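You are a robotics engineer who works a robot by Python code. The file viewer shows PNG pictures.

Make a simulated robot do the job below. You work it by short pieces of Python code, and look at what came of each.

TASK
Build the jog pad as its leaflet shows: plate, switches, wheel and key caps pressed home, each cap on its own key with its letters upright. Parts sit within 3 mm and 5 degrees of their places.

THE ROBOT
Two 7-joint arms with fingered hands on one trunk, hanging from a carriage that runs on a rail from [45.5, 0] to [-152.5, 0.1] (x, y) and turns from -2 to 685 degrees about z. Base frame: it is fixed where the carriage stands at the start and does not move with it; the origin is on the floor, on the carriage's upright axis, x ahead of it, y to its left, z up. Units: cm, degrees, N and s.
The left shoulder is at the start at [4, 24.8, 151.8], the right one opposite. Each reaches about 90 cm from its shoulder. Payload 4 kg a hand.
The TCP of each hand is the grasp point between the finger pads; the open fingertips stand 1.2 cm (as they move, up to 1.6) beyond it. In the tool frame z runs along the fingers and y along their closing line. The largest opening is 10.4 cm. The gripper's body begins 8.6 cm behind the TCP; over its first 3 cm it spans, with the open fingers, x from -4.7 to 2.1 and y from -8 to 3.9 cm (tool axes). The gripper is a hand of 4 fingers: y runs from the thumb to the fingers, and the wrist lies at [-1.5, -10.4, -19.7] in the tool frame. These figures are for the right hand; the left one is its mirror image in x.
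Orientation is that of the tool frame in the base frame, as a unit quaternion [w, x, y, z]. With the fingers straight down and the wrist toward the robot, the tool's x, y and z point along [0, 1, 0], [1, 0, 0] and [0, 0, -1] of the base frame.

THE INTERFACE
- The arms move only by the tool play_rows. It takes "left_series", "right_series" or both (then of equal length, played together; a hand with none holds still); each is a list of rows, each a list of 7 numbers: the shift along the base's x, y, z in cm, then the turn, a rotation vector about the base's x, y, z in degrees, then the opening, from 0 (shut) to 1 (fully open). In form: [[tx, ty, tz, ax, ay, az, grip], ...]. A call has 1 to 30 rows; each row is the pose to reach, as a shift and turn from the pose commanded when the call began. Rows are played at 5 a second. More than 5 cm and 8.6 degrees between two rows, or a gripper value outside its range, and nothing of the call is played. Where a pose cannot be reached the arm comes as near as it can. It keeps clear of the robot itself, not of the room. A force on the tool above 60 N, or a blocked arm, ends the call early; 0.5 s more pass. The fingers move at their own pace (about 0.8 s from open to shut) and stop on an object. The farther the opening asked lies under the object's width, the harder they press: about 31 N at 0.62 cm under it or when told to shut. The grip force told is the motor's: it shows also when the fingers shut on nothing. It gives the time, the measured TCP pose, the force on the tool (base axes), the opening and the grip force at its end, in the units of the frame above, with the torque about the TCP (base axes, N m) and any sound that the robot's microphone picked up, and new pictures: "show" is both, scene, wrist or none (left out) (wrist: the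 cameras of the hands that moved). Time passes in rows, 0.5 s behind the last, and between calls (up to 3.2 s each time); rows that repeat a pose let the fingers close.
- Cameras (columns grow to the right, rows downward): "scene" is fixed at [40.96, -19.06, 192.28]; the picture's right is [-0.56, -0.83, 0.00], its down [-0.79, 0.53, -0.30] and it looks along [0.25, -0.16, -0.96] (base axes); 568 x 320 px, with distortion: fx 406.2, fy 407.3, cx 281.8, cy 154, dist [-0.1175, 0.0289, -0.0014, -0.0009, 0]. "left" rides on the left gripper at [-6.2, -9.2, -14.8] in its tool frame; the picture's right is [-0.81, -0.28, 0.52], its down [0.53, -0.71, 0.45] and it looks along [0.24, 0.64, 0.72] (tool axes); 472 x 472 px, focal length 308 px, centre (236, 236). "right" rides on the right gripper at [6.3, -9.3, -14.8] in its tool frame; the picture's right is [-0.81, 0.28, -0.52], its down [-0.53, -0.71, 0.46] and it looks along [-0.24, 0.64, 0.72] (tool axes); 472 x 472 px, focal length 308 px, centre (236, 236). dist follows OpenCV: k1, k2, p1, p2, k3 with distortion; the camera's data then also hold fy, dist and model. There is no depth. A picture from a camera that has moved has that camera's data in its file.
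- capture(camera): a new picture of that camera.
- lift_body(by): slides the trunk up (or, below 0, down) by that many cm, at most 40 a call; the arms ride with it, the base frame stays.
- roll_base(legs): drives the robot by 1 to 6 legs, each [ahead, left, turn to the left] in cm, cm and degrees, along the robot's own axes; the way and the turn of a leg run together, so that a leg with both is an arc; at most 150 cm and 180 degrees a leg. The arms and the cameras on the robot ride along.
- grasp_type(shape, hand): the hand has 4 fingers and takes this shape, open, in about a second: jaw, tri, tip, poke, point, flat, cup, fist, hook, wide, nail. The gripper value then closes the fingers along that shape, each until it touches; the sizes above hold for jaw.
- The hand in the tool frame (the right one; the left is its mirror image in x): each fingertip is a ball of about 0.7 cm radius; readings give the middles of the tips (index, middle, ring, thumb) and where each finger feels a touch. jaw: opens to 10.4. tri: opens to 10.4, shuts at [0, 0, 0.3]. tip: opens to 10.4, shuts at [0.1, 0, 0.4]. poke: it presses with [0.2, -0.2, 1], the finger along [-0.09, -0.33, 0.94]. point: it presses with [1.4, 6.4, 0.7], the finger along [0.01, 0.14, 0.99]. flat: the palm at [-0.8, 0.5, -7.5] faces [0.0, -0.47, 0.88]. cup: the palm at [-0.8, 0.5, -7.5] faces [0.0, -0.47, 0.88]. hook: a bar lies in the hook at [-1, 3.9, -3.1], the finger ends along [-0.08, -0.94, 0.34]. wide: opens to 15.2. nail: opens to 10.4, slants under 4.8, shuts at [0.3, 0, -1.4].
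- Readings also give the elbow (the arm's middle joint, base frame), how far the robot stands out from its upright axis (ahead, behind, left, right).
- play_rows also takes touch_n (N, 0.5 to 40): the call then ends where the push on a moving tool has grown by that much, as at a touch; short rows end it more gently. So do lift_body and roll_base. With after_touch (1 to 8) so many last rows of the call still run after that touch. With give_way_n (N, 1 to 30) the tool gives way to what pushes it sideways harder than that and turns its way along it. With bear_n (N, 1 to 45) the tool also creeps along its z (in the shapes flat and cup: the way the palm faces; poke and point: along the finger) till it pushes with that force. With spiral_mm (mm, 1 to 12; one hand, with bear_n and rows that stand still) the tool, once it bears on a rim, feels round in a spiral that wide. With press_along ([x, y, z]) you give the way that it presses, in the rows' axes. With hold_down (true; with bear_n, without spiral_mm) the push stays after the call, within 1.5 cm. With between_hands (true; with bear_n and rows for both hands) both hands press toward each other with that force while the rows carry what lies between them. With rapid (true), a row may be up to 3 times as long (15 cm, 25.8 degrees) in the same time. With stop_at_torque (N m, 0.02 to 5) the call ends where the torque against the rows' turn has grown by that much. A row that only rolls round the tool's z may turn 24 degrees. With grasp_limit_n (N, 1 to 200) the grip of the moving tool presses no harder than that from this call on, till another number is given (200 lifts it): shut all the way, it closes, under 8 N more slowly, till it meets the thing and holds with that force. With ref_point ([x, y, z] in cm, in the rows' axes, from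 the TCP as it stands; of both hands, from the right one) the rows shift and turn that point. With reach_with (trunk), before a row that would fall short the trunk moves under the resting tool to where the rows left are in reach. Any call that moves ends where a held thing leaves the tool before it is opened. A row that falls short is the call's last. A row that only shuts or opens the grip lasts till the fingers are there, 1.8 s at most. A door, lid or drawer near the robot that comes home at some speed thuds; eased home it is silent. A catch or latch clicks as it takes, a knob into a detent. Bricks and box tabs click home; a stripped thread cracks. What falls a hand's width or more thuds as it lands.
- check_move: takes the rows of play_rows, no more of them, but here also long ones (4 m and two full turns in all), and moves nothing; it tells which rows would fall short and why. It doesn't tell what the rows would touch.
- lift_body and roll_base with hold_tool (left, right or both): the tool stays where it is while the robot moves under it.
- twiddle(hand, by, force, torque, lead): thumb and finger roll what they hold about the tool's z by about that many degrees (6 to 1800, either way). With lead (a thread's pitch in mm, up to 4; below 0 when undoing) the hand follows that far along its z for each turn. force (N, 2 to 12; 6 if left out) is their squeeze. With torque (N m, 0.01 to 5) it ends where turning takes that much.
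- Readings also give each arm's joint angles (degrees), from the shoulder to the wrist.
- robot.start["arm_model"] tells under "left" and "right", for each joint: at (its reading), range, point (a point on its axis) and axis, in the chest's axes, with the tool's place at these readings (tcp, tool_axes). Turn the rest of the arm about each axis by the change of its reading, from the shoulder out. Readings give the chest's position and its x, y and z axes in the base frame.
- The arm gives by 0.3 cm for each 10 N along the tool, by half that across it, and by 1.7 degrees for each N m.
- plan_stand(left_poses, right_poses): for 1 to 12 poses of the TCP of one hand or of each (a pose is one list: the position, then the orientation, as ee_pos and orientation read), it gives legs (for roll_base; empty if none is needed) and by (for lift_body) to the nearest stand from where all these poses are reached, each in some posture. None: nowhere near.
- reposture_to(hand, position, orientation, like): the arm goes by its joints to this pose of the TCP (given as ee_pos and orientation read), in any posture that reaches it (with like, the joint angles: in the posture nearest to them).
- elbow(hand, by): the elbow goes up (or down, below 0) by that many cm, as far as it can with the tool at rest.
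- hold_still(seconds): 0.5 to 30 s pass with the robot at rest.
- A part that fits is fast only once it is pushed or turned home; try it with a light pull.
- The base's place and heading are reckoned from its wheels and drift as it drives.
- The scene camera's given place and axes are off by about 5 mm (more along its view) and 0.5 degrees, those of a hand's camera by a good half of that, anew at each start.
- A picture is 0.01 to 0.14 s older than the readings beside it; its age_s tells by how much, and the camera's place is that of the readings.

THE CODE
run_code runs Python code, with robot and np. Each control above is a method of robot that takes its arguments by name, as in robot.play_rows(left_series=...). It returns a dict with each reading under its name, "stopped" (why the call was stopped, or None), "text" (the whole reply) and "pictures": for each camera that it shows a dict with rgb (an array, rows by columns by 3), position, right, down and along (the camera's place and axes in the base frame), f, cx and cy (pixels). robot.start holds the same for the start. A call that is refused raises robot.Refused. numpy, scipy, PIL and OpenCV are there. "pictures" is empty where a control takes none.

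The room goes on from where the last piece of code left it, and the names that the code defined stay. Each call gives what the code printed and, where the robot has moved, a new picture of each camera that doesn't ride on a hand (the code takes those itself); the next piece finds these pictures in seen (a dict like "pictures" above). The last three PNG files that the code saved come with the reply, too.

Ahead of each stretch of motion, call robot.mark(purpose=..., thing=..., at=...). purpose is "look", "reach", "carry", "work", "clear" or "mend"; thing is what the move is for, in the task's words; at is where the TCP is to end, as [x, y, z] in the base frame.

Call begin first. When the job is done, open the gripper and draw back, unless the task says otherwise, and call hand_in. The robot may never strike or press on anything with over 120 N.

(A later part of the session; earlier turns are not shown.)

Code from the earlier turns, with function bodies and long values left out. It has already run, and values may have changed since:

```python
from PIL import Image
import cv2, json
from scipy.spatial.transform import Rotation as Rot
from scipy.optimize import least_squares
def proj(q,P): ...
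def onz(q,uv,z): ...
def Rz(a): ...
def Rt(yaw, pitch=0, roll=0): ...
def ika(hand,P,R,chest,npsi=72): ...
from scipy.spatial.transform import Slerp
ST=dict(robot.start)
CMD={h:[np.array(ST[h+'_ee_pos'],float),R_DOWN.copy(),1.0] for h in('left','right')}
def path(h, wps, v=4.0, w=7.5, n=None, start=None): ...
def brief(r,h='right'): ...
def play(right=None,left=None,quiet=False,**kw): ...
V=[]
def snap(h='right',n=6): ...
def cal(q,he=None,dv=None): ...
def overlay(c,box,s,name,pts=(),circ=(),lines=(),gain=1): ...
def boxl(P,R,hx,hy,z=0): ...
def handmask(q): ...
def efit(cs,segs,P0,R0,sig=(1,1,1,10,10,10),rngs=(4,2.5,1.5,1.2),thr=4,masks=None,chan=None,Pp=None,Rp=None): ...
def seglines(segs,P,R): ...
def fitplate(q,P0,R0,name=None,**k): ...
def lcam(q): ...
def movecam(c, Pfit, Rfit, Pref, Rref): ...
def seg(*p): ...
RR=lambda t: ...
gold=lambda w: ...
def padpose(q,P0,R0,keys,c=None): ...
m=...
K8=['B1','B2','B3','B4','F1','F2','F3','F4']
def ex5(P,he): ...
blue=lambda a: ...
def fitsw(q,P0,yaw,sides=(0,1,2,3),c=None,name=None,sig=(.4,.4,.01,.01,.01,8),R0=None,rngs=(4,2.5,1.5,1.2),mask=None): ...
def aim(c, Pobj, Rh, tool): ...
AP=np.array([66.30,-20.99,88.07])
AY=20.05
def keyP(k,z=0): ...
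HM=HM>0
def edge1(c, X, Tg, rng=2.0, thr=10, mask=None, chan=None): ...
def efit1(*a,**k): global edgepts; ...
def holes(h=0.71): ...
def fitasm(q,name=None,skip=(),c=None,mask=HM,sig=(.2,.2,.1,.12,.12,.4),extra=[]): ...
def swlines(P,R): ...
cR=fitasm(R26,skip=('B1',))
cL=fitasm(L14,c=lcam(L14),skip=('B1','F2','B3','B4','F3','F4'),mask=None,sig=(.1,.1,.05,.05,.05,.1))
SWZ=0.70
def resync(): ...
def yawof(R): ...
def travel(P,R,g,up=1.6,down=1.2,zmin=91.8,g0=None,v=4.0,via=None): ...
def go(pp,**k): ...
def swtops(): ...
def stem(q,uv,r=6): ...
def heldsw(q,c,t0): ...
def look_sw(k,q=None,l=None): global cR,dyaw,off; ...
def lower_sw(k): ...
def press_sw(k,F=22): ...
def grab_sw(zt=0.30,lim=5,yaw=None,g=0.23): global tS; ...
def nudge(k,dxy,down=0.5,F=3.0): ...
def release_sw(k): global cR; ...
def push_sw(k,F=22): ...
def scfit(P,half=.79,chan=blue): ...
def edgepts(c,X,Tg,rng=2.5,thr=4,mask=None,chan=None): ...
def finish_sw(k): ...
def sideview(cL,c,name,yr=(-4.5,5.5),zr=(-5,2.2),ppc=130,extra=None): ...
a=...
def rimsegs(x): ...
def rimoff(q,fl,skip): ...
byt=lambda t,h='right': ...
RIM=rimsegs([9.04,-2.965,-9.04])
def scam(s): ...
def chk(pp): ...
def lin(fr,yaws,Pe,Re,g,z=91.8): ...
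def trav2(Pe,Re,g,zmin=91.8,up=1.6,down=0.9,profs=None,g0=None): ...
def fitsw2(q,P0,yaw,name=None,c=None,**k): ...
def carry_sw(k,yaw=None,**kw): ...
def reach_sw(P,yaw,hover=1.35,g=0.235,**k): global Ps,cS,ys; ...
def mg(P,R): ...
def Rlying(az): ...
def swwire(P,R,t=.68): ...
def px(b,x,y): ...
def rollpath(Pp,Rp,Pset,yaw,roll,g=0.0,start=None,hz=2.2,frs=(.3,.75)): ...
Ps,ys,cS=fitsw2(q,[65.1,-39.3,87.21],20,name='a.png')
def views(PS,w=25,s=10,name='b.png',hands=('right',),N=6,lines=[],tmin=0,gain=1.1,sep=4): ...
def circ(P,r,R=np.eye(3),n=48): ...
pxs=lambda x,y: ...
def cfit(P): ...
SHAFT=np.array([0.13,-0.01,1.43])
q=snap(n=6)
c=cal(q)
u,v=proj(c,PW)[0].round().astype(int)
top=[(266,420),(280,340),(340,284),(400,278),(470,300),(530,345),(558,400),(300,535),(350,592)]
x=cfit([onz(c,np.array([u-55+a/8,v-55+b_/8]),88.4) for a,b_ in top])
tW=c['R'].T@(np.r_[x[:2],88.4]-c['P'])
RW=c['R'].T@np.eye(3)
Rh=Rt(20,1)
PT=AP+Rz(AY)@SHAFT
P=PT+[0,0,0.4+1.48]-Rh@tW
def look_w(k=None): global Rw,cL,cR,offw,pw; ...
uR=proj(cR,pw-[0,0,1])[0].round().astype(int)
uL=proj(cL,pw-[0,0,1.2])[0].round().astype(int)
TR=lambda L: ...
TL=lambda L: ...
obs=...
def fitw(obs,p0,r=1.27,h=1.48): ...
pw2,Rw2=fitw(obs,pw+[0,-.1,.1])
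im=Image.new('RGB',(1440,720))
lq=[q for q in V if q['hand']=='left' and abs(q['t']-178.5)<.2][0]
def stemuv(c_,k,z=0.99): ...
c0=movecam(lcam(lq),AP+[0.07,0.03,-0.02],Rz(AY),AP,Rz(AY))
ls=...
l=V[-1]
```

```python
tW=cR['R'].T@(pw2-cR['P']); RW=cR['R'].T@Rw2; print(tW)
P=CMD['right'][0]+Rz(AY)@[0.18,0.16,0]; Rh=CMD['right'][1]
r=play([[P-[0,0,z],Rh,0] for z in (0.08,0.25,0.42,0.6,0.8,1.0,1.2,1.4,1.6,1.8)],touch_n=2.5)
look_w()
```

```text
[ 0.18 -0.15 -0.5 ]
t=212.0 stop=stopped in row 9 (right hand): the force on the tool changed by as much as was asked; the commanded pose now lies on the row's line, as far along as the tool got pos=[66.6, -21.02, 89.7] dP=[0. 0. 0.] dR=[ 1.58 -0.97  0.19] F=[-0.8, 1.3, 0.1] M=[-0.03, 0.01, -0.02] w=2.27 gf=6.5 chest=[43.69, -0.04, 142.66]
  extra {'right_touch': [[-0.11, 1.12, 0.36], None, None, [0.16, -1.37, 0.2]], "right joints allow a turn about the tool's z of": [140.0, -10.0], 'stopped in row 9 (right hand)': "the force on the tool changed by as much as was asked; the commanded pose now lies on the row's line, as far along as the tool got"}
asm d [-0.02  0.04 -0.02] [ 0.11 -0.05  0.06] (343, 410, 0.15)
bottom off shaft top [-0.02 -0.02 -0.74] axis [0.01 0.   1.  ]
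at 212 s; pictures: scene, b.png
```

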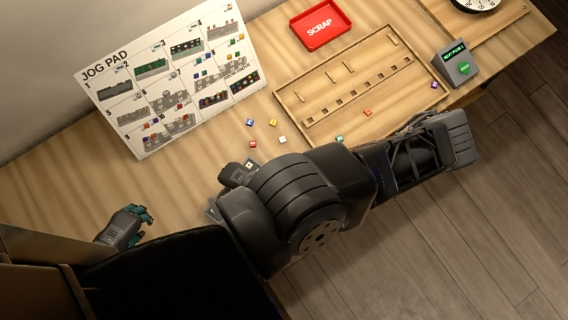

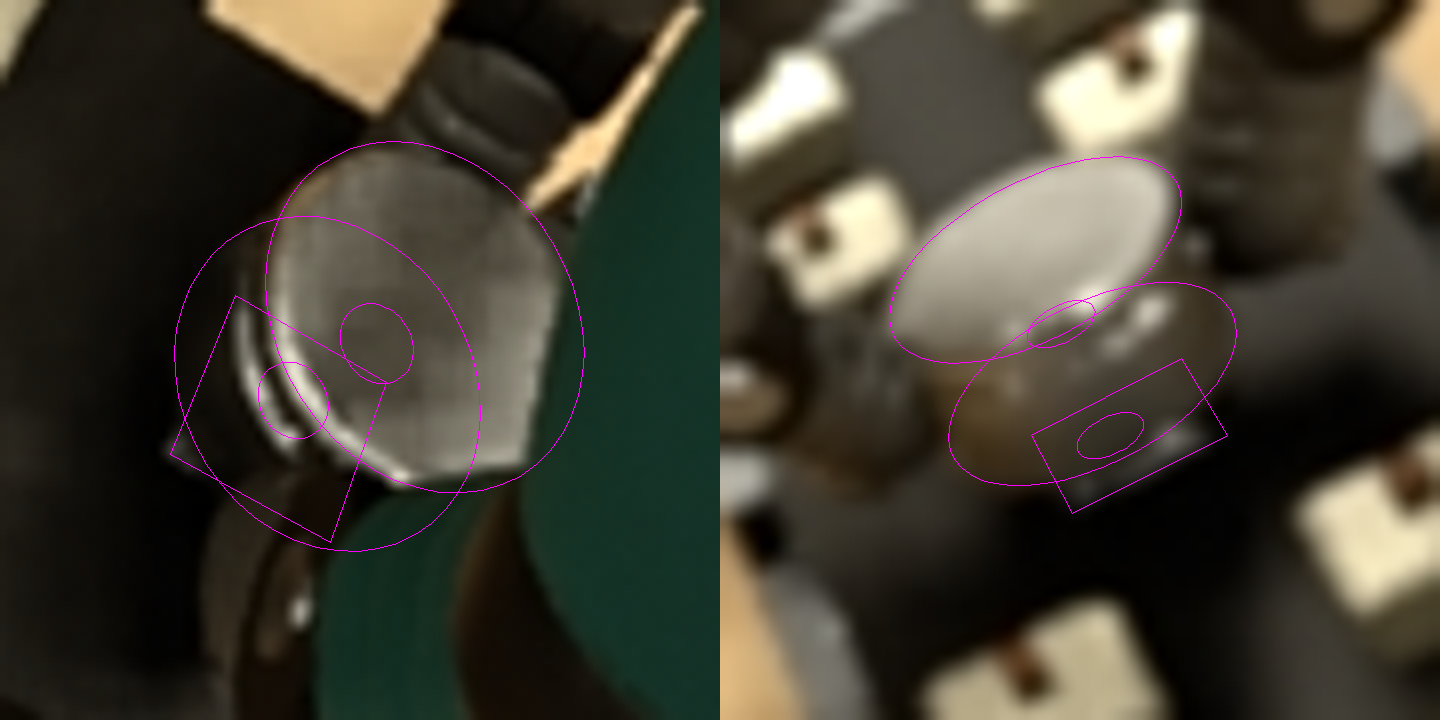

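```python
P=CMD['right'][0].copy(); Rh=CMD['right'][1]
Pt=P+(np.r_[PT[:2],91.65]-cR['P'])+Rh@[-0.03,0.04,0]
robot.mark(purpose='work',thing='wheel',at=[round(PT[0],2),round(PT[1],2),91.0])
r=play([[P,Rh,0.32],[(P+Pt)/2,Rh,0.32],[Pt,Rh,0.32]])
def see_w(zs):
    global cR,cL
    q=snap(n=6); cR=fitasm(q,extra=swtops()+RIM); p=np.r_[PT[:2],zs[0]]
    ls=[circ(np.r_[PT[:2],z],1.28) for z in zs]
    u,v=proj(cR,p-[0,0,1])[0].round().astype(int); im1=overlay(cR,(u-45,v-45,u+45,v+45),8,'b.png',lines=ls,gain=1.6)
    l=snap('left',5); cL=movecam(lcam(l),AP+[0.07,0.03,-0.02],Rz(AY),AP,Rz(AY)); u,v=proj(cL,p-[0,0,1.2])[0].round().astype(int)
    im2=overlay(cL,(u-30,v-30,u+30,v+30),12,'b.png',lines=ls,gain=1.3)
    im=Image.new('RGB',(1440,720)); im.paste(im1,(0,0)); im.paste(im2,(720,0)); im.save('b.png')
see_w([90.1,88.6])
```

```text
t=213.7 stop=None pos=[66.51, -21.02, 91.62] dP=[ 0.07 -0.12  0.01] dR=[ 1.74 -0.94  0.19] F=[0.3, 0.3, 0.2] M=[0.03, 0.01, -0.01] w=3.52 gf=0.2 chest=[43.7, -0.05, 142.66]
  extra {"right joints allow a turn about the tool's z of": [130.0, -10.0]}
asm d [-0.04 -0.02  0.  ] [ 0.2  -0.05  0.07] (335, 410, 0.14)
at 214 s; pictures: scene, b.png
```

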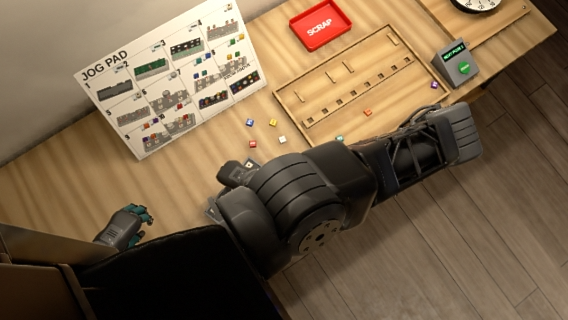

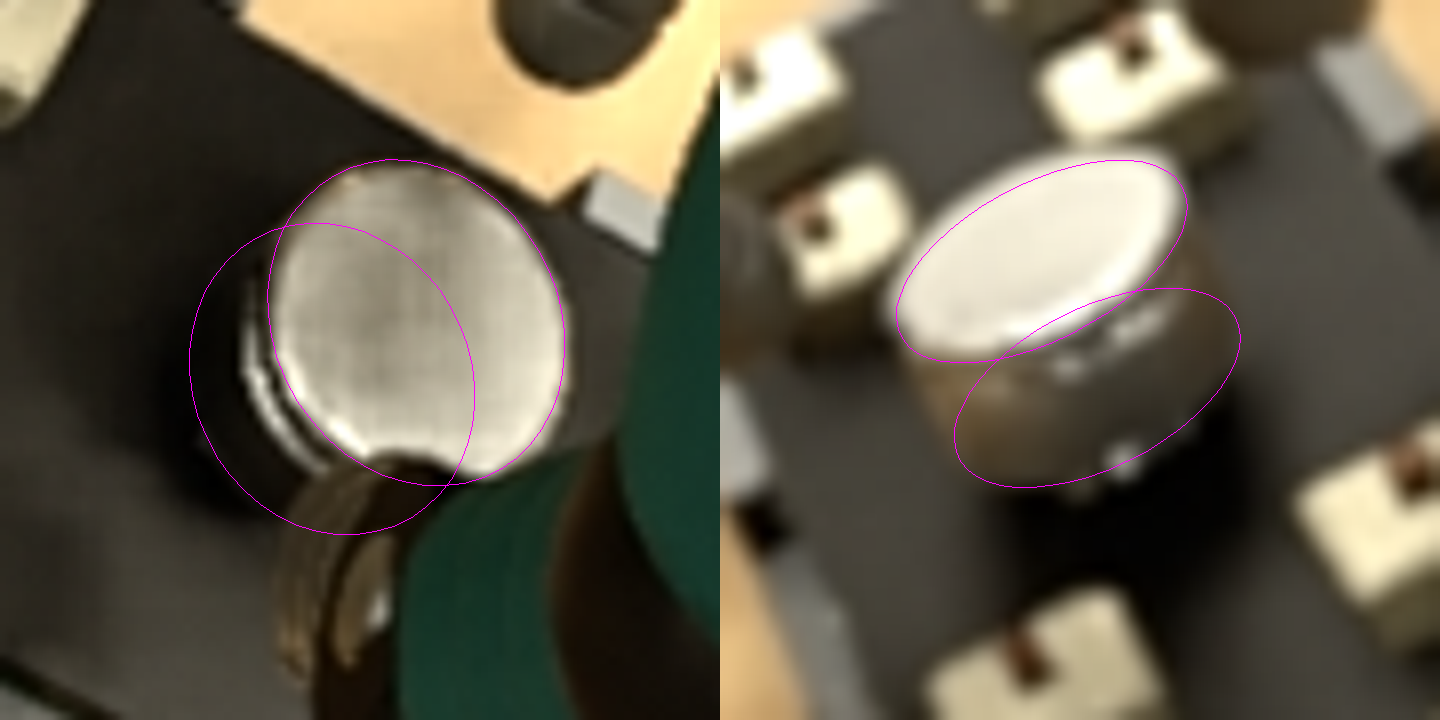

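```python
Pt=CMD['right'][0]+(np.r_[PT[:2],91.55]-cR['P'])+Rh@[-0.03,0.04,0]
r=play([[Pt+[0,0,.05],Rh,0.0]]+[[Pt-[0,0,z],Rh,0] for z in(0.15,0.4,0.65,0.9,1.1,1.3,1.5,1.7,1.9)],touch_n=22,grasp_limit_n=15)
resync(); print(r.get('heard')); see_w([90.1,88.6])
```

```text
t=216.9 stop=stopped in row 8 (right hand): the force on the tool changed by as much as was asked; the commanded pose now lies on the row's line, as far along as the tool got pos=[66.45, -20.75, 91.34] dP=[0. 0. 0.] dR=[ 1.58 -0.97  0.19] F=[-0.1, -0.4, 2.6] M=[-0.04, 0.0, 0.01] w=0.0 gf=14.9 chest=[43.71, -0.07, 142.64]
  extra {"right joints allow a turn about the tool's z of": [140.0, -10.0], 'heard': 'snap', 'stopped in row 8 (right hand)': "the force on the tool changed by as much as was asked; the commanded pose now lies on the row's line, as far along as the tool got"}
snap
asm d [ 0.03 -0.02 -0.  ] [ 0.11 -0.09  0.05] (353, 410, 0.15)
at 221 s; pictures: scene, b.png
```

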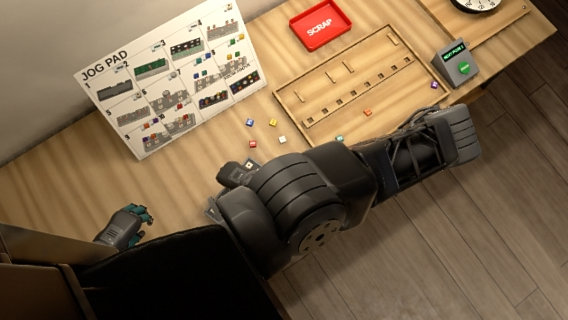

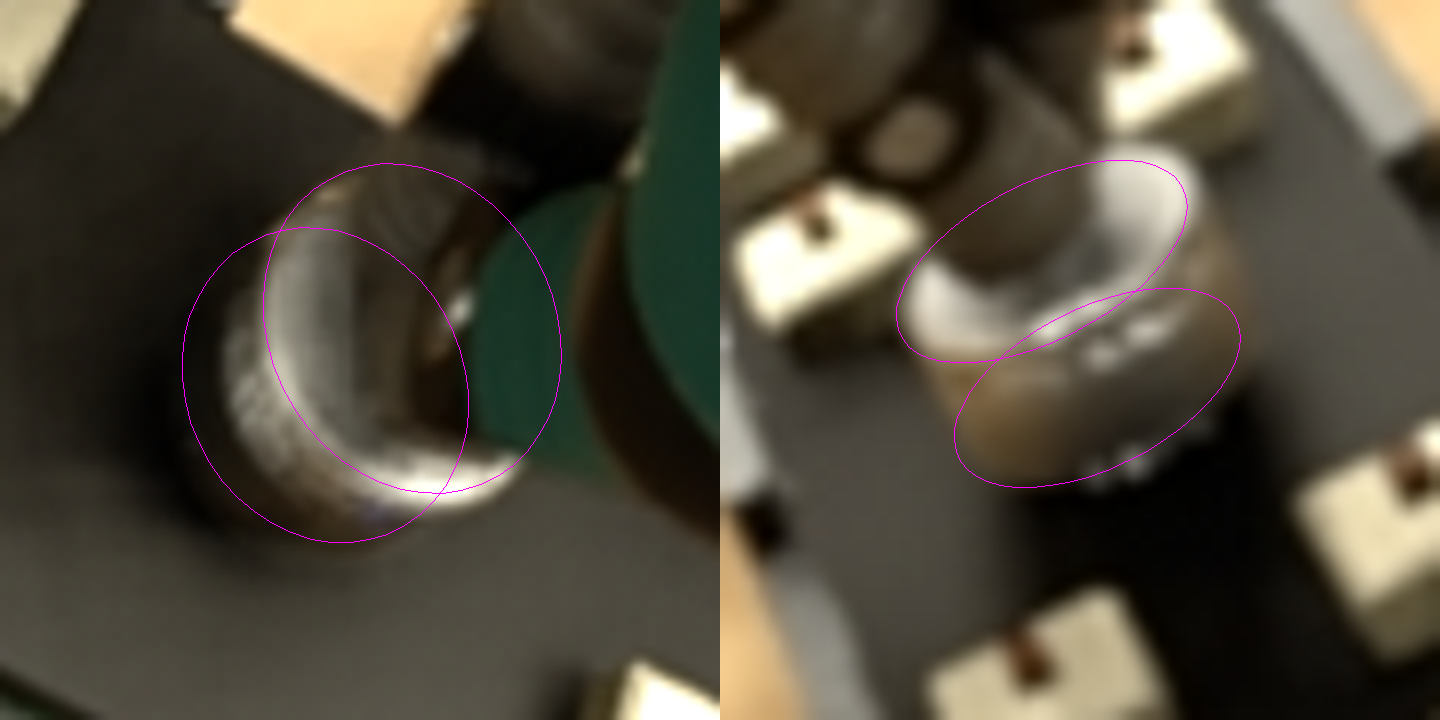

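```python
CAPS={'blue':[81.3,-34.4,87.0],'green':[58.93,-34.47,87.0],'orange':[65.1,-63.5,87.9],'yellow':[77.5,-39.7,87.0],'white':[71.9,-39.1,87.0],'red':[75.3,-31.7,87.0],'teal':[63.3,-52.2,87.9],'purple':[61.3,-85,87.9]}
vb=views(np.array(CAPS['blue']),w=30,s=8,name='a.png',sep=3)
vg=views(np.array(CAPS['green']),w=40,s=6,name='b.png',sep=3,gain=1.6)
vo=views(np.array(CAPS['orange']),w=30,s=8,name='c.png',sep=3)
```

```text
(17.2, 181.2, 165, 359) [ 75.23 -33.06 103.07]
(26.8, 67.3, 151, 88) [ 59.02 -32.77 101.86]
(28.9, 48.4, 137, 117) [ 58.87 -32.98 105.16]
(30.9, 191.9, 291, 159) [ 54.63 -37.6  102.3 ]
(31.0, 187.9, 281, 159) [ 51.38 -28.25  92.51]
(36.5, 98.2, 210, 39) [ 48.17 -36.67 102.26]
(11.2, 187.9, 160, 291) [ 51.38 -28.25  92.51]
(15.4, 70.7, 62, 430) [ 59.2  -33.02 102.32]
(16.2, 191.9, 76, 297) [ 54.63 -37.6  102.3 ]
(18.7, 84.6, 182, 248) [ 48.87 -37.12 102.52]
(18.5, 113.2, 156, 221) [ 54.45 -65.35 102.94]
(20.0, 205.7, 35, 151) [ 56.58 -73.44 103.02]
at 221 s; pictures: a.png, b.png, c.png
```

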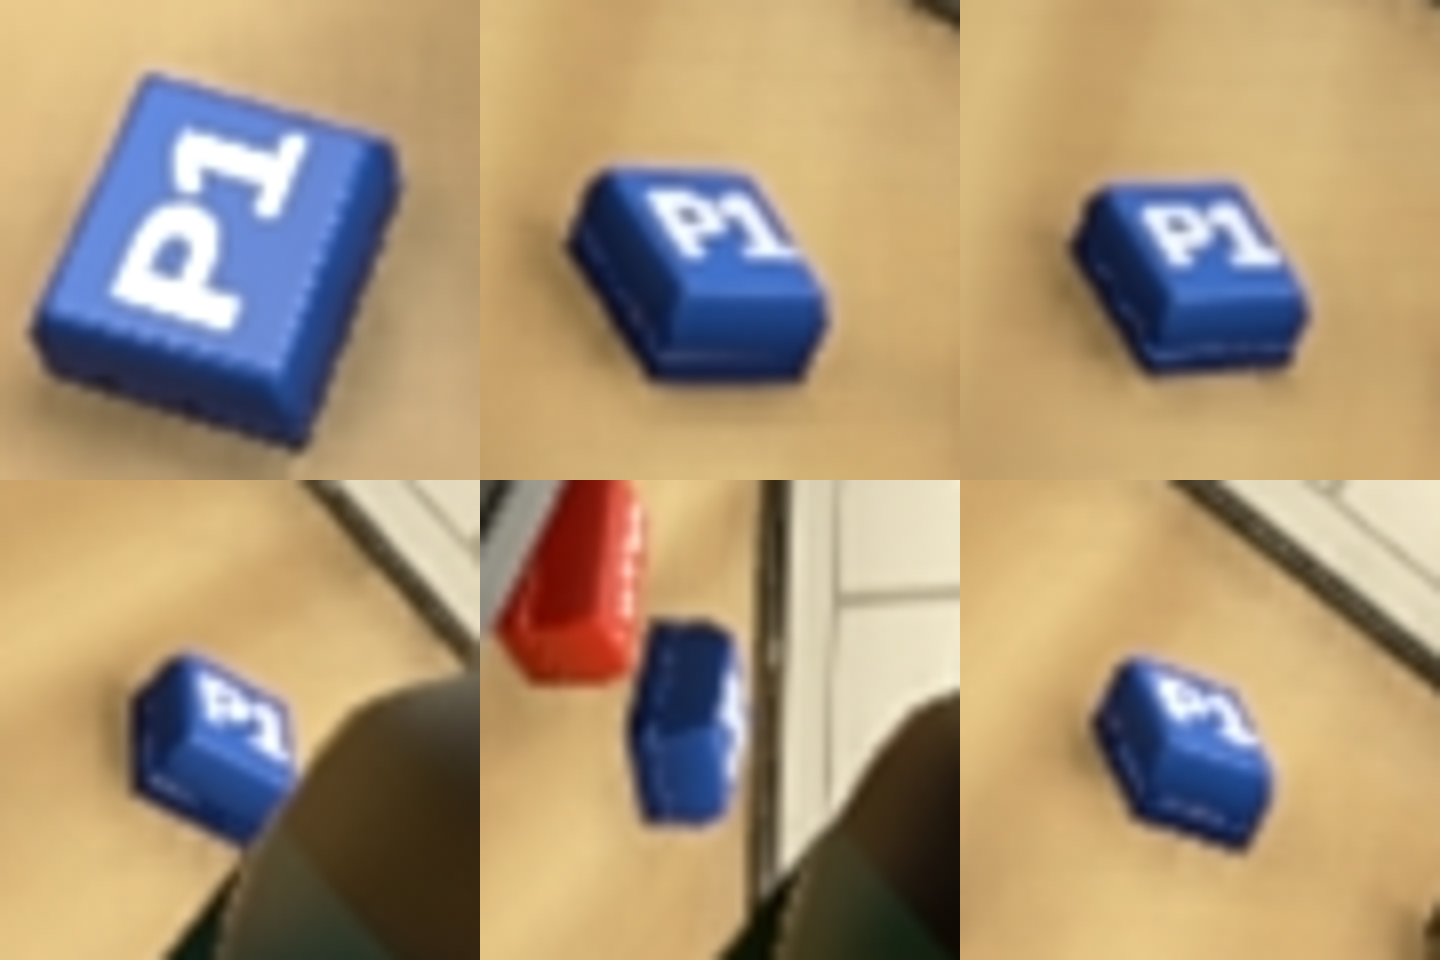

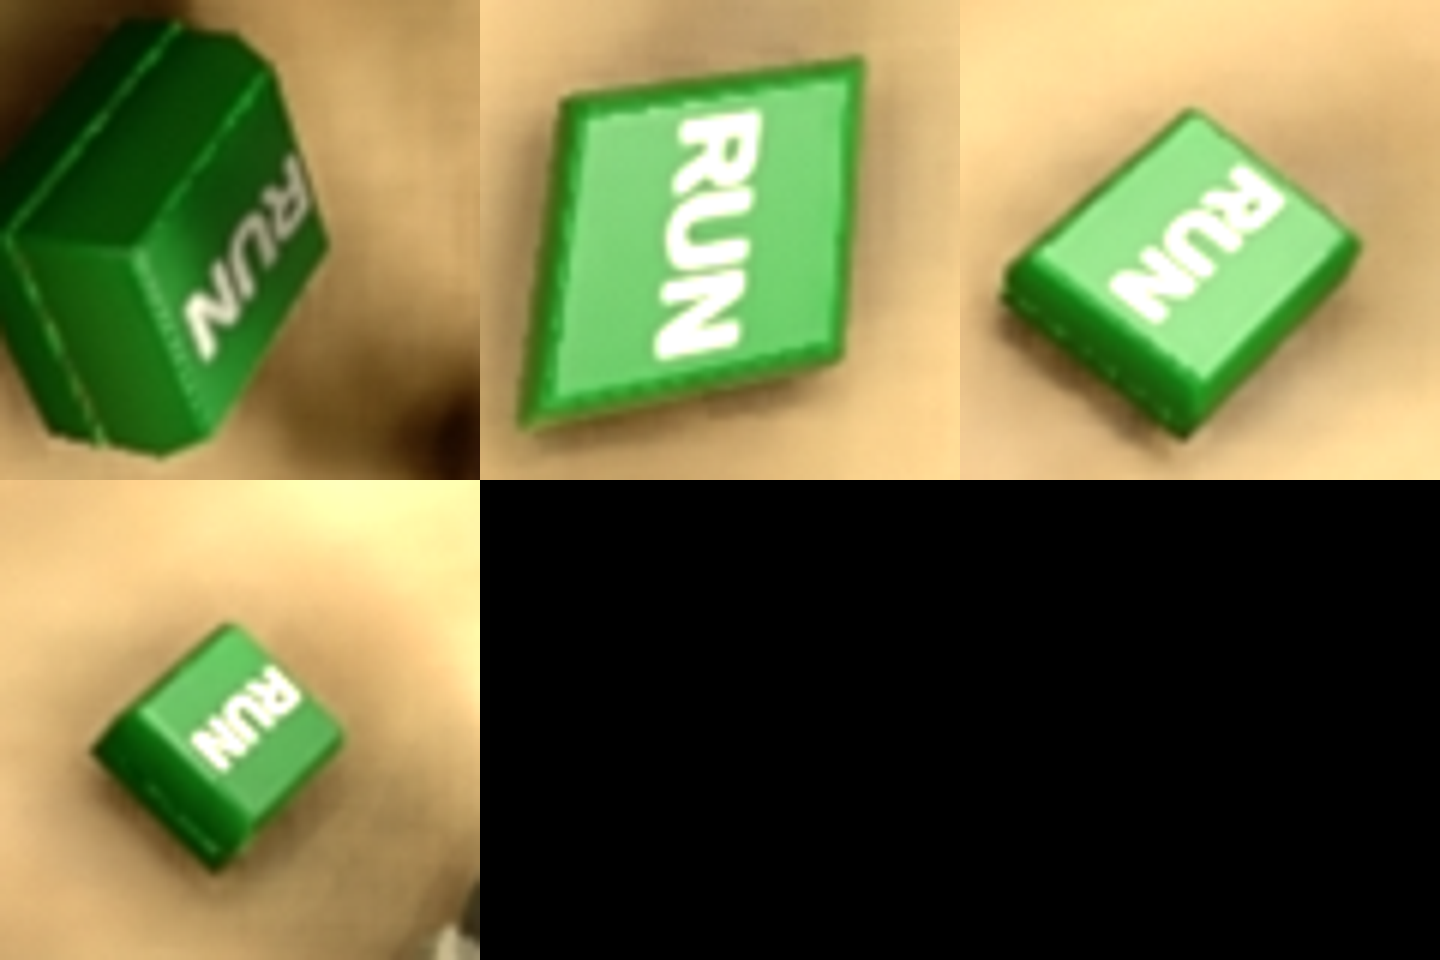

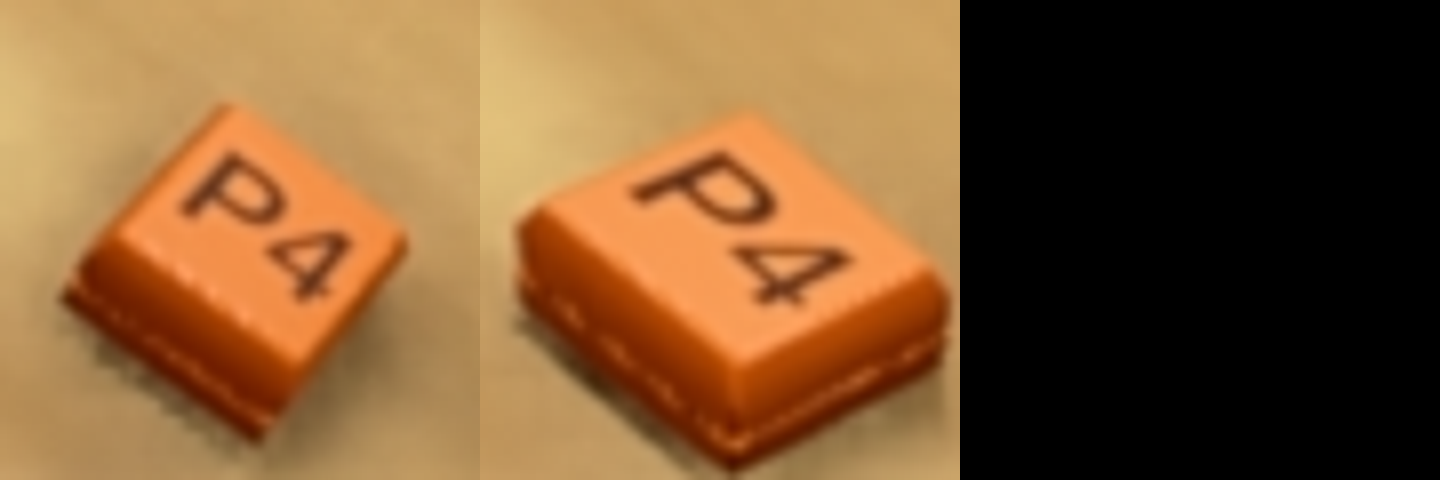

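```python
def gp(i,x,y): b=vg[i]; return np.array([b[2]-40+(x-480*(i%3))/6,b[3]-40+(y-480*(i//3))/6])
O=[(0,'t',[(135,255),(272,68),(328,245),(210,440)]),(0,'s',[(238,35),(165,458)]),(0,'k',[(12,238),(182,25),(102,445)]),(0,'b',[(135,20),(50,435)]),
   (2,'t',[(1192,114),(1350,238),(1197,375),(1043,245)]),(2,'b',[(1187,440),(1003,298)]),(1,'t',[(587,122),(846,80),(826,342),(556,397)]),(1,'s',[(562,97),(863,57),(842,360),(520,430)]),(3,'t',[(230,627),(343,738),(253,818),(140,712)])]
def f(x):
    D={'t':(x[3],x[4]),'s':(x[5],x[6]),'k':(x[5],x[7]),'b':(x[5],0)}; e=[]
    for i,k,L in O:
        dv=x[8+3*i:11+3*i]; C=proj(vg[i][5],np.array(boxl(np.array([x[0],x[1],86.08])+dv,Rz(x[2]),D[k][0],D[k][0],D[k][1])[:4]))
        for p in L: d=C-gp(i,*p); e+=list(d[np.argmin(np.linalg.norm(d,axis=1))]/.4)
    return np.r_[e,x[8:]/.08]
o=least_squares(f,np.r_[58.93,-34.47,-80,.77,1.1,.9,.8,.35,np.zeros(12)]); np.set_printoptions(precision=3,suppress=True); print(o.x[:8],o.x[8:].reshape(4,3),np.abs(o.fun).mean()*.4); np.set_printoptions(precision=2)
```

```text
[ 58.887 -34.442 -78.332   0.739   1.003   0.872   0.744   0.35 ] [[-0.072 -0.014 -0.041]
 [ 0.094  0.063 -0.039]
 [ 0.008  0.007 -0.012]
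 [-0.03  -0.056  0.009]] 0.3468105585973358
at 221 s; pictures: none, as the robot has not moved
```

```python
from scipy.spatial import ConvexHull
CV=np.array([[sx*h,sy*h,z] for h,z in((.74,0),(.875,-.26),(.875,-1.0)) for sx,sy in((1,1),(1,-1),(-1,-1),(-1,1))])
def capsegs(c,P,R):
    hv=ConvexHull(proj(c,P+CV@R.T)).vertices; S=[(CV[a],CV[b]) for a,b in zip(hv,np.roll(hv,-1))]
    return [s for s in S if np.linalg.norm(s[0]-s[1])>0.6]
def capwire(P,R,c=None):
    ls=[boxl(P,R,.74,.74),np.array([P+R@[.3,.15,0],P+R@[.6,0,0],P+R@[.3,-.15,0]])]
    if c is not None:
        hv=ConvexHull(proj(c,P+CV@R.T)).vertices; ls.append(P+CV[np.r_[hv,hv[0]]]@R.T)
    return ls
chrom=lambda a:(a+6)/(a.sum(2,keepdims=True)+18)*300
def fitcap(c,P0,up,mask=None,rngs=(6,4,2.5),sig=(.4,.4,.01,.01,.01,10)):
    P=np.array(P0,float); R=Rz(up)
    P,R,i=efit(c,capsegs(c,P,R),P,R,sig=sig,masks=mask,chan=chrom,rngs=rngs,thr=3)
    P,R,i=efit(c,capsegs(c,P,R),P,R,sig=sig,masks=mask,chan=None,rngs=(1.5,1.2),thr=3)
    return P,np.degrees(np.arctan2(R[1,0],R[0,0])),i
ZC=87.08; ZCT=87.92
CP={'blue':([81.4,-34.4,ZC],38),'green':([58.89,-34.44,ZC],-78),'orange':([65.1,-63.5,ZCT],3),'yellow':([77.5,-39.7,ZC],35),'white':([71.9,-39.1,ZC],170),'red':([75.3,-31.7,ZC],-20),'teal':([63.3,-52.2,ZCT],-5)}
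im=Image.new('RGB',(1600,800))
for j,(n,(P,up)) in enumerate(CP.items()):
    import io,contextlib
    with contextlib.redirect_stdout(io.StringIO()): vv=views(np.array(P),w=22,s=2,name='t.png',sep=2,tmin=100 if n=='red' else 46)
    if not vv: print(n,'no view'); continue
    vv.sort(key=lambda b:b[0]/(((b[5]['position'][2]-P[2])/b[0])**2)); b=vv[0]; c_=b[5]
    P,up,i=fitcap(c_,P,up,mask=HM); print(n,b[:2],P,'%.1f'%up,i); CP[n]=(P,up)
    u,v=proj(c_,P-[0,0,.4])[0].round().astype(int); im.paste(overlay(c_,(u-33,v-33,u+33,v+33),6,'a.png',lines=capwire(P,Rz(up),c_),gain=1.2),(400*(j%4),400*(j//4)))
im.save('a.png')
```

```text
blue (17.2, 181.2) [ 81.51 -34.28  87.08] 37.9 (45, 46, 0.27)
green (14.9, 67.3) [ 58.91 -34.41  87.08] -78.3 (36, 46, 0.25)
orange (18.5, 113.2) [ 65.26 -63.61  87.92] 3.1 (41, 44, 0.19)
yellow (17.5, 181.2) [ 77.79 -39.74  87.08] 34.7 (23, 46, 0.29)
white (22.5, 71.8) [ 72.22 -39.09  87.08] 169.9 (31, 44, 0.13)
red (25.6, 102.0) [ 75.23 -31.56  87.08] -30.5 (20, 44, 0.1)
teal (25.7, 71.8) [ 63.44 -52.2   87.92] -6.7 (40, 44, 0.2)
at 221 s; pictures: t.png, a.png
```

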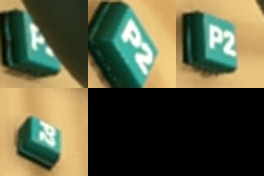

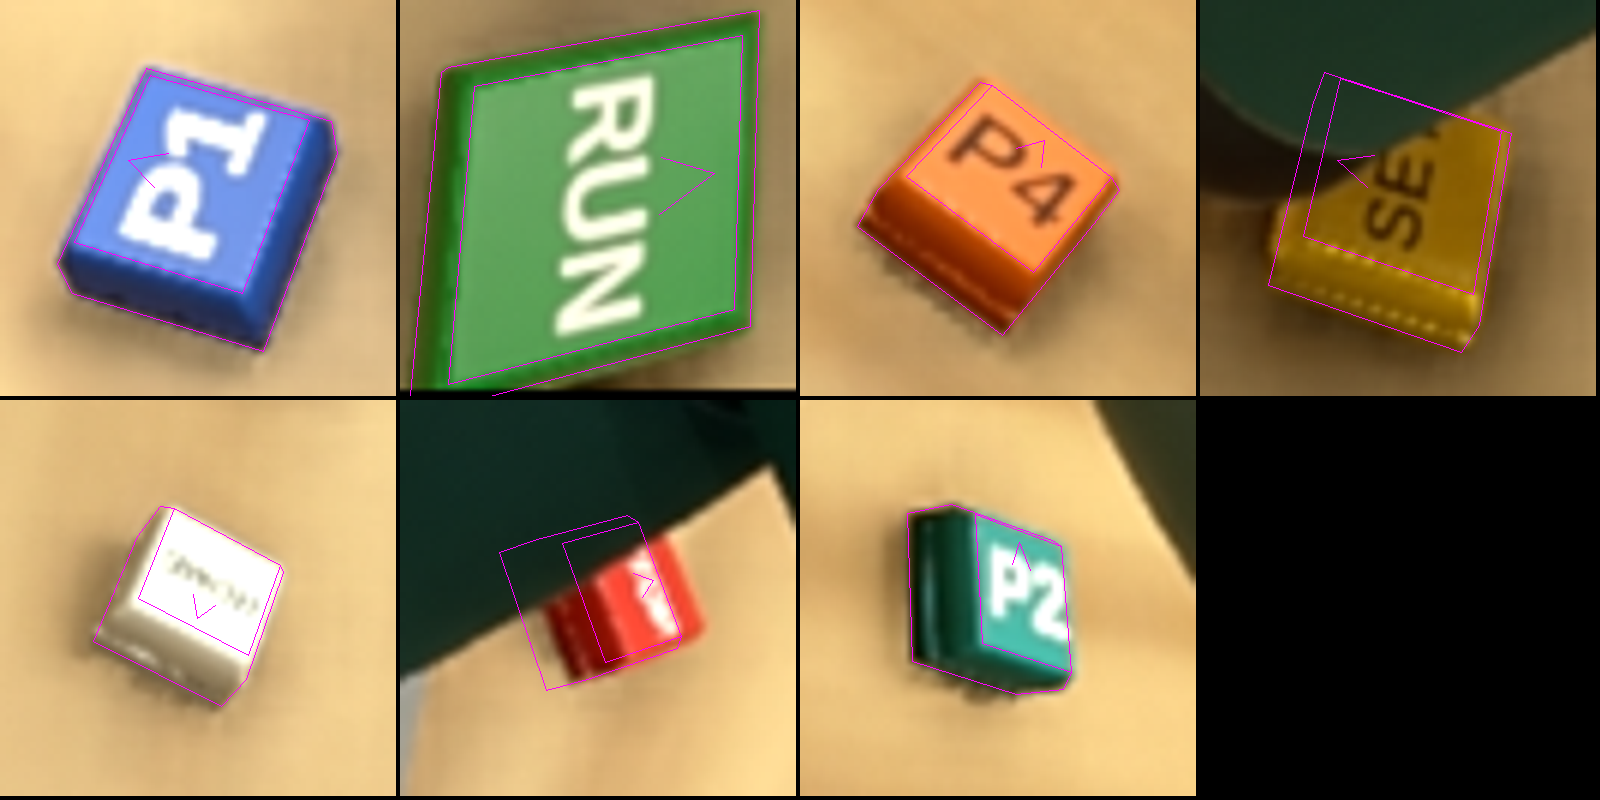

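```python
def reach_cap(n,rel=0,hover=1.2,g=0.27,**k):
    global Pc,upc,cS,capn,relc
    P,up=CP[n]; capn=n; relc=rel
    robot.mark(purpose='reach',thing=n+' key cap',at=[round(P[0],2),round(P[1],2),round(P[2]+0.25,2)])
    k.setdefault('zmin',92.3)
    r=play(trav2(np.array(P)+[0,0,hover],Rt(up+rel,1),g,**k)); print(ST['right_joint angles'])
    return see_cap()
def see_cap():
    global Pc,upc,cS
    P,up=CP[capn]; q=snap(n=5); cS=cal(q); Pc,upc,i=fitcap(cS,P,up,mask=thumbmask(q)); print(capn,Pc,'%.1f'%upc,i,'tool',cS['R'].T@(Pc-cS['P']),'hand yaw %.1f'%yawof(cS['R']))
    u,v=proj(cS,Pc-[0,0,.4])[0].round().astype(int); overlay(cS,(u-40,v-40,u+40,v+40),9,'a.png',lines=capwire(Pc,Rz(upc),cS),gain=1.3); return q
def thumbmask(q):
    # thumb outline, moved with the thumb tip's place in the picture
    c=cal(q); t=proj(c,c['P']+c['R']@np.array(ST['right_fingertips'][3]))[0]
    m=np.zeros((472,472),np.uint8); cv2.circle(m,(int(t[0]),int(t[1])),17,1,-1); cv2.line(m,(int(t[0])+12,int(t[1])+2),(int(t[0])+45,int(t[1])+6),1,38)
    m[:,246:]=1
    return m>0
q=reach_cap('blue'); m=thumbmask(q); a=q['f32'].copy(); a[m]=a[m]*.6+[90,0,90]; Image.fromarray(a.clip(0,255).astype(np.uint8)).crop((170,250,290,370)).resize((720,720),Image.BICUBIC).save('b.png')
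```

```text
Traceback (most recent call last):
  File "code120", line 18, in <module>
    q=reach_cap('blue'); m=thumbmask(q); a=q['f32'].copy(); a[m]=a[m]*.6+[90,0,90]; Image.fromarray(a.clip(0,255).astype(np.uint8)).crop((170,250,290,370)).resize((720,720),Image.BICUBIC).save('b.png')
  File "code120", line 6, in reach_cap
    r=play(trav2(np.array(P)+[0,0,hover],Rt(up+rel,1),g,**k)); print(ST['right_joint angles'])
           ~~~~~^^^^^^^^^^^^^^^^^^^^^^^^^^^^^^^^^^^^^^^^^^^^
  File "code86", line 11, in trav2
    raise RuntimeError(t)
RuntimeError: right hand would fall short: row 6 (row 6: joint 3, 5 at its end (1 is at the shoulder); short by 2.1 cm and 7.0 degrees; another posture of the arm reaches the last pose; with reach_with the robot looks for a place from which the rows are in reach)
at 223 s; pictures: scene
```

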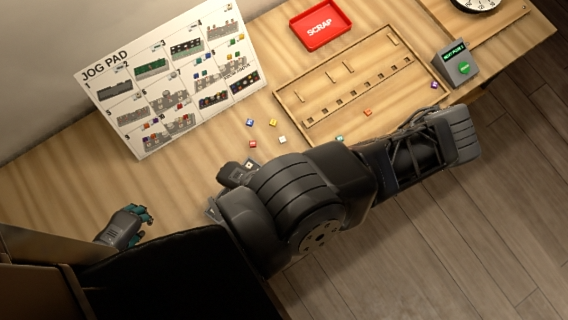

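```python
print(ST['right_joint angles'],ST['right_elbow'])
def branches(P,R):
    q,m,L=ika('right',P,R,[43.72,-.05,142.7]); out=[]
    for s in(1,-1):
        k=(np.sign(q[:,5])==s)&(q[:,1]>20)
        if k.any(): j=np.argmax(m[k]); out.append((s,int(m[k][j]),q[k][j].round().astype(int).tolist(),'j1 %d..%d'%(q[k][:,0].min(),q[k][:,0].max())))
    return out
for n,P,y in [('blue',CP['blue'][0],38),('yellow',CP['yellow'][0],35),('teal',CP['teal'][0],-7),('green',CP['green'][0],12),('white',CP['white'][0],170),('white',CP['white'][0],80),('red',CP['red'][0],-20),('red',CP['red'][0],70),('orange',CP['orange'][0],3),('orange',CP['orange'][0],93),('B1',keyP('B1',2),20),('B4',keyP('B4',2),110),('F1',keyP('F1',2),110),('F3',keyP('F3',2),-70),('F3',keyP('F3',2),20)]:
    print(n,y); [print('    ',b) for b in branches(np.array(P)+[0,0,.3],Rt(y,1))]
```

```text
[-20.0, 68.5, -50.8, 132.4, 159.3, 44.0, -108.1] [44.86, -54.06, 128.56]
blue 38
     (1, 38, [-22, 28, 6, 102, -125, 54, 132], 'j1 -22..81')
     (-1, 42, [38, 74, -92, 102, 46, -9, 15], 'j1 -22..81')
yellow 35
     (1, 39, [-26, 22, 19, 102, -122, 60, 122], 'j1 -32..166')
     (-1, 42, [45, 81, -104, 102, -3, -1, 66], 'j1 -32..166')
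teal -7
     (1, 35, [3, 95, -85, 108, 121, 32, -27], 'j1 -63..146')
     (-1, 23, [45, 96, -123, 108, -58, -29, 149], 'j1 -65..146')
green 12
     (1, 21, [23, 85, -111, 123, 127, 44, -59], 'j1 -63..152')
     (-1, 21, [23, 85, -111, 123, -53, -44, 121], 'j1 -63..152')
white 170
     (1, 40, [53, 64, -102, 91, -85, 75, 35], 'j1 -4..83')
     (-1, 26, [45, 64, -91, 91, 91, -78, -145], 'j1 -4..83')
white 80
     (1, 46, [27, 80, -82, 97, -49, 31, 73], 'j1 -28..80')
     (-1, 46, [-16, 74, -30, 97, 113, -41, -97], 'j1 -28..80')
red -20
     (-1, 25, [51, 67, -118, 119, -8, -63, 122], 'j1 -37..166')
red 70
     (1, 40, [34, 75, -89, 104, -69, 20, 105], 'j1 -24..169')
     (-1, 40, [34, 75, -89, 104, 111, -20, -75], 'j1 -24..169')
orange 3
     (1, 51, [18, 94, -95, 85, 67, 25, 22], 'j1 -64..149')
     (-1, 33, [-33, 22, 48, 85, 71, -59, -62], 'j1 -64..149')
orange 93
     (1, 47, [24, 79, -83, 55, -30, 68, 28], 'j1 -19..67')
     (-1, 32, [-19, 65, -6, 55, 111, -81, -140], 'j1 -19..67')
B1 20
     (1, 6, [5, 58, -80, 130, 158, 60, -105], 'j1 -39..169')
     (-1, 13, [52, 50, -129, 130, -19, -69, 102], 'j1 -47..169')
B4 110
     (1, 34, [60, 72, -113, 110, -71, 38, 84], 'j1 -20..85')
     (-1, 34, [60, 72, -113, 110, 109, -38, -96], 'j1 -20..85')
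F1 110
     (1, 21, [63, 58, -126, 123, -111, 25, 132], 'j1 -30..168')
     (-1, 21, [63, 58, -126, 123, 69, -25, -48], 'j1 -30..168')
F3 -70
     (1, 17, [-35, 22, -27, 126, 146, 95, -76], 'j1 -34..160')
     (-1, 17, [-33, 26, -30, 126, -31, -97, 108], 'j1 -34..165')
F3 20
     (1, 12, [44, 76, -119, 130, 152, 46, -83], 'j1 -54..163')
     (-1, 13, [44, 76, -119, 130, -28, -46, 97], 'j1 -54..163')
at 223 s; pictures: none, as the robot has not moved
```

```python
def mkpath(Pe,Re,g,a=(.1,.35,.65,.9),bow=0,tilt=(0,0),zmin=92.3,up=1.6,down=0.9,g0=None,start=None):
    P0,R0,gc=start or CMD['right']; Pe=np.array(Pe,float); d=Pe-P0; L=np.linalg.norm(d[:2]); e=min(3.5,L/5)/max(L,1e-6); nrm=np.array([-d[1],d[0],0])/max(L,1e-6)
    sl=Slerp([0,1],Rot.from_matrix([R0,Re])); I=lambda t:sl(t).as_matrix(); z=max(zmin,P0[2]+up+.3,Pe[2]+down+.3); g0=gc if g0 is None else g0
    T=lambda s:Rot.from_rotvec(np.r_[tilt,0]*s,degrees=True).as_matrix()
    w=[(P0+[0,0,up],I(min(a[0],0.02)),g0)]+[(np.r_[(P0+d*f+nrm*bow*s)[:2],z],T(s)@I(t),g if i else (g+g0)/2) for i,(f,t,s) in enumerate(zip((e,.37,.63,1-e),a,(.45,1,1,.45)))]+[(Pe+[0,0,down],I(max(a[3],.99)),g),(Pe,Re,g)]
    return path('right',w,start=start)
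Pe=CP['blue'][0]+[0,0,1.2]; Re=Rt(38,1)
for kw in [dict(),dict(bow=-3),dict(bow=3),dict(bow=-6),dict(a=(.3,.8,1,1)),dict(a=(0,.1,.3,.8)),dict(tilt=(8,0)),dict(tilt=(-8,0)),dict(tilt=(0,8)),dict(tilt=(0,-8))]:
    pp=mkpath(Pe,Re,.27,up=0.7,**kw); print(kw,len(pp),chk(pp)[:160])
```

```text
{} 8 every row is in reach
{'bow': -3} 8 every row is in reach
{'bow': 3} 8 every row is in reach
{'bow': -6} 9 every row is in reach
{'a': (0.3, 0.8, 1, 1)} 8 every row is in reach
{'a': (0, 0.1, 0.3, 0.8)} 8 every row is in reach
{'tilt': (8, 0)} 8 every row is in reach
{'tilt': (-8, 0)} 8 right hand would fall short: row 4, 5, 6 (row 4: joint 3, 5 at its end (1 is at the shoulder); short by 2.0 cm and 2.0 degrees; another posture of the arm reach
{'tilt': (0, 8)} 8 right hand would fall short: row 3, 4, 5, 6 (row 3: joint 3, 5 at its end (1 is at the shoulder); short by 2.1 cm and 3.0 degrees; another posture of the arm re
{'tilt': (0, -8)} 8 every row is in reach
at 227 s; pictures: scene
```

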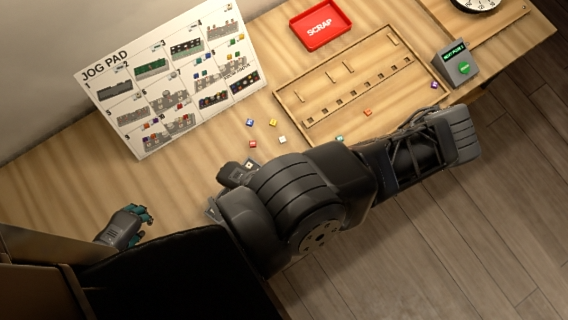

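```python
def trav2(Pe,Re,g,opts=None,**k):
    for kw in opts or [dict(),dict(bow=-3),dict(bow=3),dict(a=(.15,.55,.85,.98)),dict(a=(.02,.15,.45,.85)),dict(tilt=(6,0)),dict(tilt=(0,-6)),dict(tilt=(-6,0)),dict(tilt=(0,6)),dict(a=(.25,.8,1,1)),dict(a=(0,.03,.25,.75))]:
        pp=mkpath(Pe,Re,g,**kw,**k); t=chk(pp)
        if 'every row' in t: print('path',kw,len(pp),'rows'); return pp
    raise RuntimeError(t)
q=reach_cap('blue',up=0.7,opts=[dict(bow=-2)]); m=thumbmask(q); a=q['f32'].copy(); a[m]=a[m]*.6+[90,0,90]; Image.fromarray(a.clip(0,255).astype(np.uint8)).crop((170,250,290,370)).resize((720,720),Image.BICUBIC).save('b.png')
```

```text
path {'bow': -2} 8 rows
t=230.8 stop=None pos=[81.36, -34.65, 88.37] dP=[-0.15 -0.37  0.09] dR=[ 1.84 -0.37  0.02] F=[0.6, -0.5, 0.3] M=[0.0, 0.0, 0.0] w=2.83 gf=0.0 chest=[43.81, -0.08, 142.77]
  extra {"right joints allow a turn about the tool's z of": [30.0, -180.0]}
[68.6, 73.1, -126.7, 102.5, 156.3, 3.8, -87.3]
blue [ 81.35 -34.42  87.08] 37.6 (33, 44, 0.23) tool [0.2  0.13 1.26] hand yaw 37.9
at 231 s; pictures: scene, a.png, b.png
```

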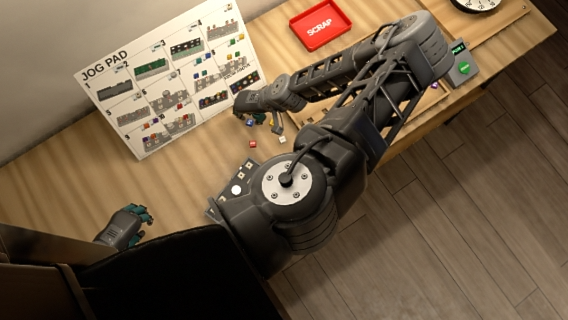

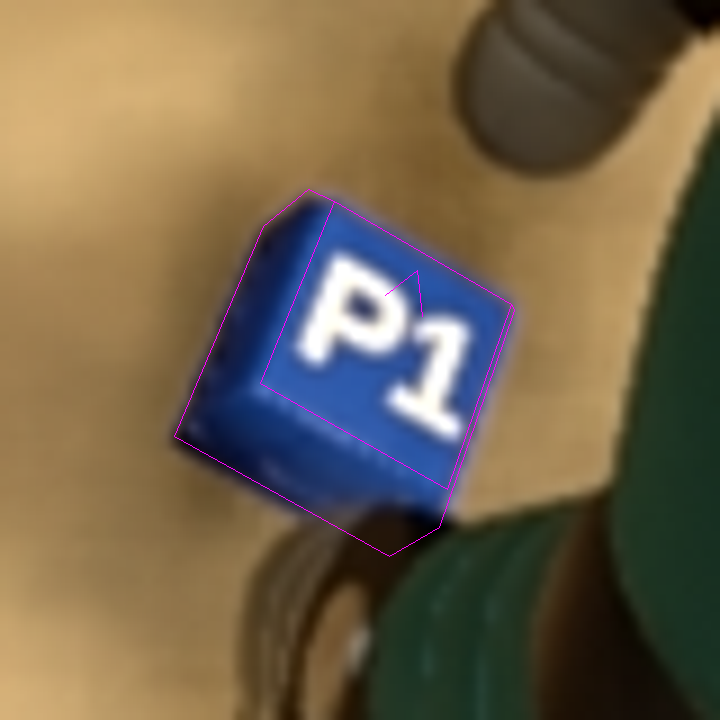

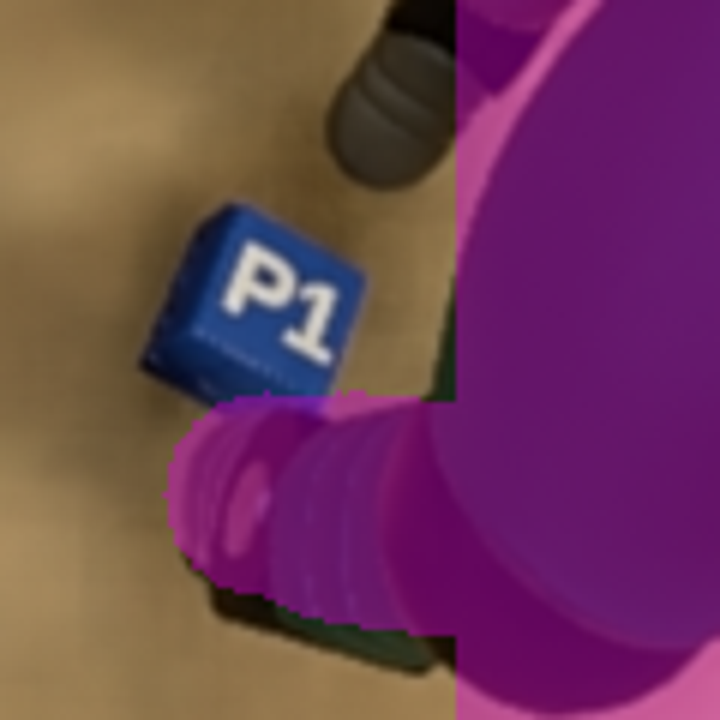

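```python
from scipy.ndimage import map_coordinates
gx=np.linspace(-.62,.62,31); TG=np.array([[x,y,0] for x in np.linspace(-.5,.55,27) for y in gx])
def sampimg(c,X):
    uv=proj(c,X)-.5; return np.stack([map_coordinates(c['f32'][...,k],[uv[:,1],uv[:,0]],order=3,mode='nearest') for k in range(3)],1),uv
TPL={}
def mktpl():
    a,uv=sampimg(cS,Pc+TG@Rz(upc).T); d=np.linalg.svd(a-a.mean(0),full_matrices=False)[2][0]; TPL[capn]=(a@d,d)
def heldcap(q,c,t0,R0t,quiet=False):
    # t0: top centre in the tool frame; R0t: cap axes in the tool frame. Fits x, y, yaw from the lettering.
    T,d=TPL[capn]; m=thumbmask(q); img=c['f32']@d
    from scipy.ndimage import spline_filter
    sp=spline_filter(img)
    def pose(x): return c['P']+c['R']@(np.array(t0)+[x[0],x[1],0]), c['R']@Rot.from_euler('z',-x[2],degrees=True).as_matrix()@R0t
    def res(x,w=None):
        P,R=pose(x); uv=proj(c,P+TG@R.T)
        if w is None: w=~m[uv[:,1].astype(int),uv[:,0].astype(int)]
        s=map_coordinates(sp,[uv[w,1]-.5,uv[w,0]-.5],order=3,prefilter=False); A_=np.c_[T[w],np.ones(w.sum()),TG[w,:2]]
        e=s-A_@np.linalg.lstsq(A_,s,rcond=None)[0]; return e/s.std(),w
    best=min(((np.mean(res([a,b,y])[0]**2),a,b,y) for a in np.arange(-.3,.31,.06) for b in np.arange(-.3,.31,.06) for y in(-5,0,5)))
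    x=np.array(best[1:])
    for it in range(2):
        w=res(x)[1]; x=least_squares(lambda x:res(x,w)[0],x,x_scale=[.05,.05,2],loss='soft_l1',f_scale=.3).x
    P,R=pose(x); e=res(x,w)[0]
    if not quiet: print('held',c['R'].T@(P-c['P']),'dyaw %.1f'%x[2],'unexplained %.2f'%np.mean(e**2),'n',w.sum())
    return P,R
def grab_cap(zt=0.2,lim=5,g=0.255):
    global tC,RC
    mktpl(); Rh=Rz(upc+relc-yawof(cS['R']))@CMD['right'][1]; P=aim(cS,Pc,Rh,[0.04,-0.05,zt]); P0=CMD['right'][0]
    r=play([[P0+(P-P0)*[.85,.85,.4],Rh,g],[P+[0,0,.25],Rh,g],[P,Rh,g],[P,Rh,0.0]],grasp_limit_n=lim,quiet=True); brief(r)
    t=[x for x in r.get('right_touch',[]) if x]
    q=snap(n=4); c=cal(q); t0=c['R'].T@(Pc-c['P']); print('expected',t0,r['right_fingertips'][0],r['right_fingertips'][3])
    p,R=heldcap(q,c,t0,c['R'].T@Rz(upc)); tC=c['R'].T@(p-c['P']); RC=c['R'].T@R
    u,v=proj(c,p-[0,0,.4])[0].round().astype(int); overlay(c,(u-40,v-40,u+40,v+40),9,'a.png',lines=capwire(p,R,c),gain=1.4)
    ok=len(t)==2 and 0.9<r['right_width']<1.8; print('ok',ok); return ok
grab_cap()
```

```text
t=232.7 stop=None pos=[81.55, -34.14, 87.26] dP=[ 0.01 -0.12  0.03] dR=[ 1.79 -0.48  0.24] F=[-0.4, 0.6, 0.8] M=[0.04, -0.02, 0.0] w=1.29 gf=5.4 chest=[43.82, -0.07, 142.77]
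  extra {'right_touch': [[0.13, 1.08, 0.7], None, None, [0.05, -0.9, 0.47]], "right joints allow a turn about the tool's z of": [30.0, -180.0]}
expected [-0.06 -0.36  0.23] [-0.06, 1.58, 0.45] [-0.02, -1.53, 0.28]
held [0.   0.01 0.23] dyaw -0.2 unexplained 0.01 n 738
ok True
at 233 s; pictures: scene, a.png
```

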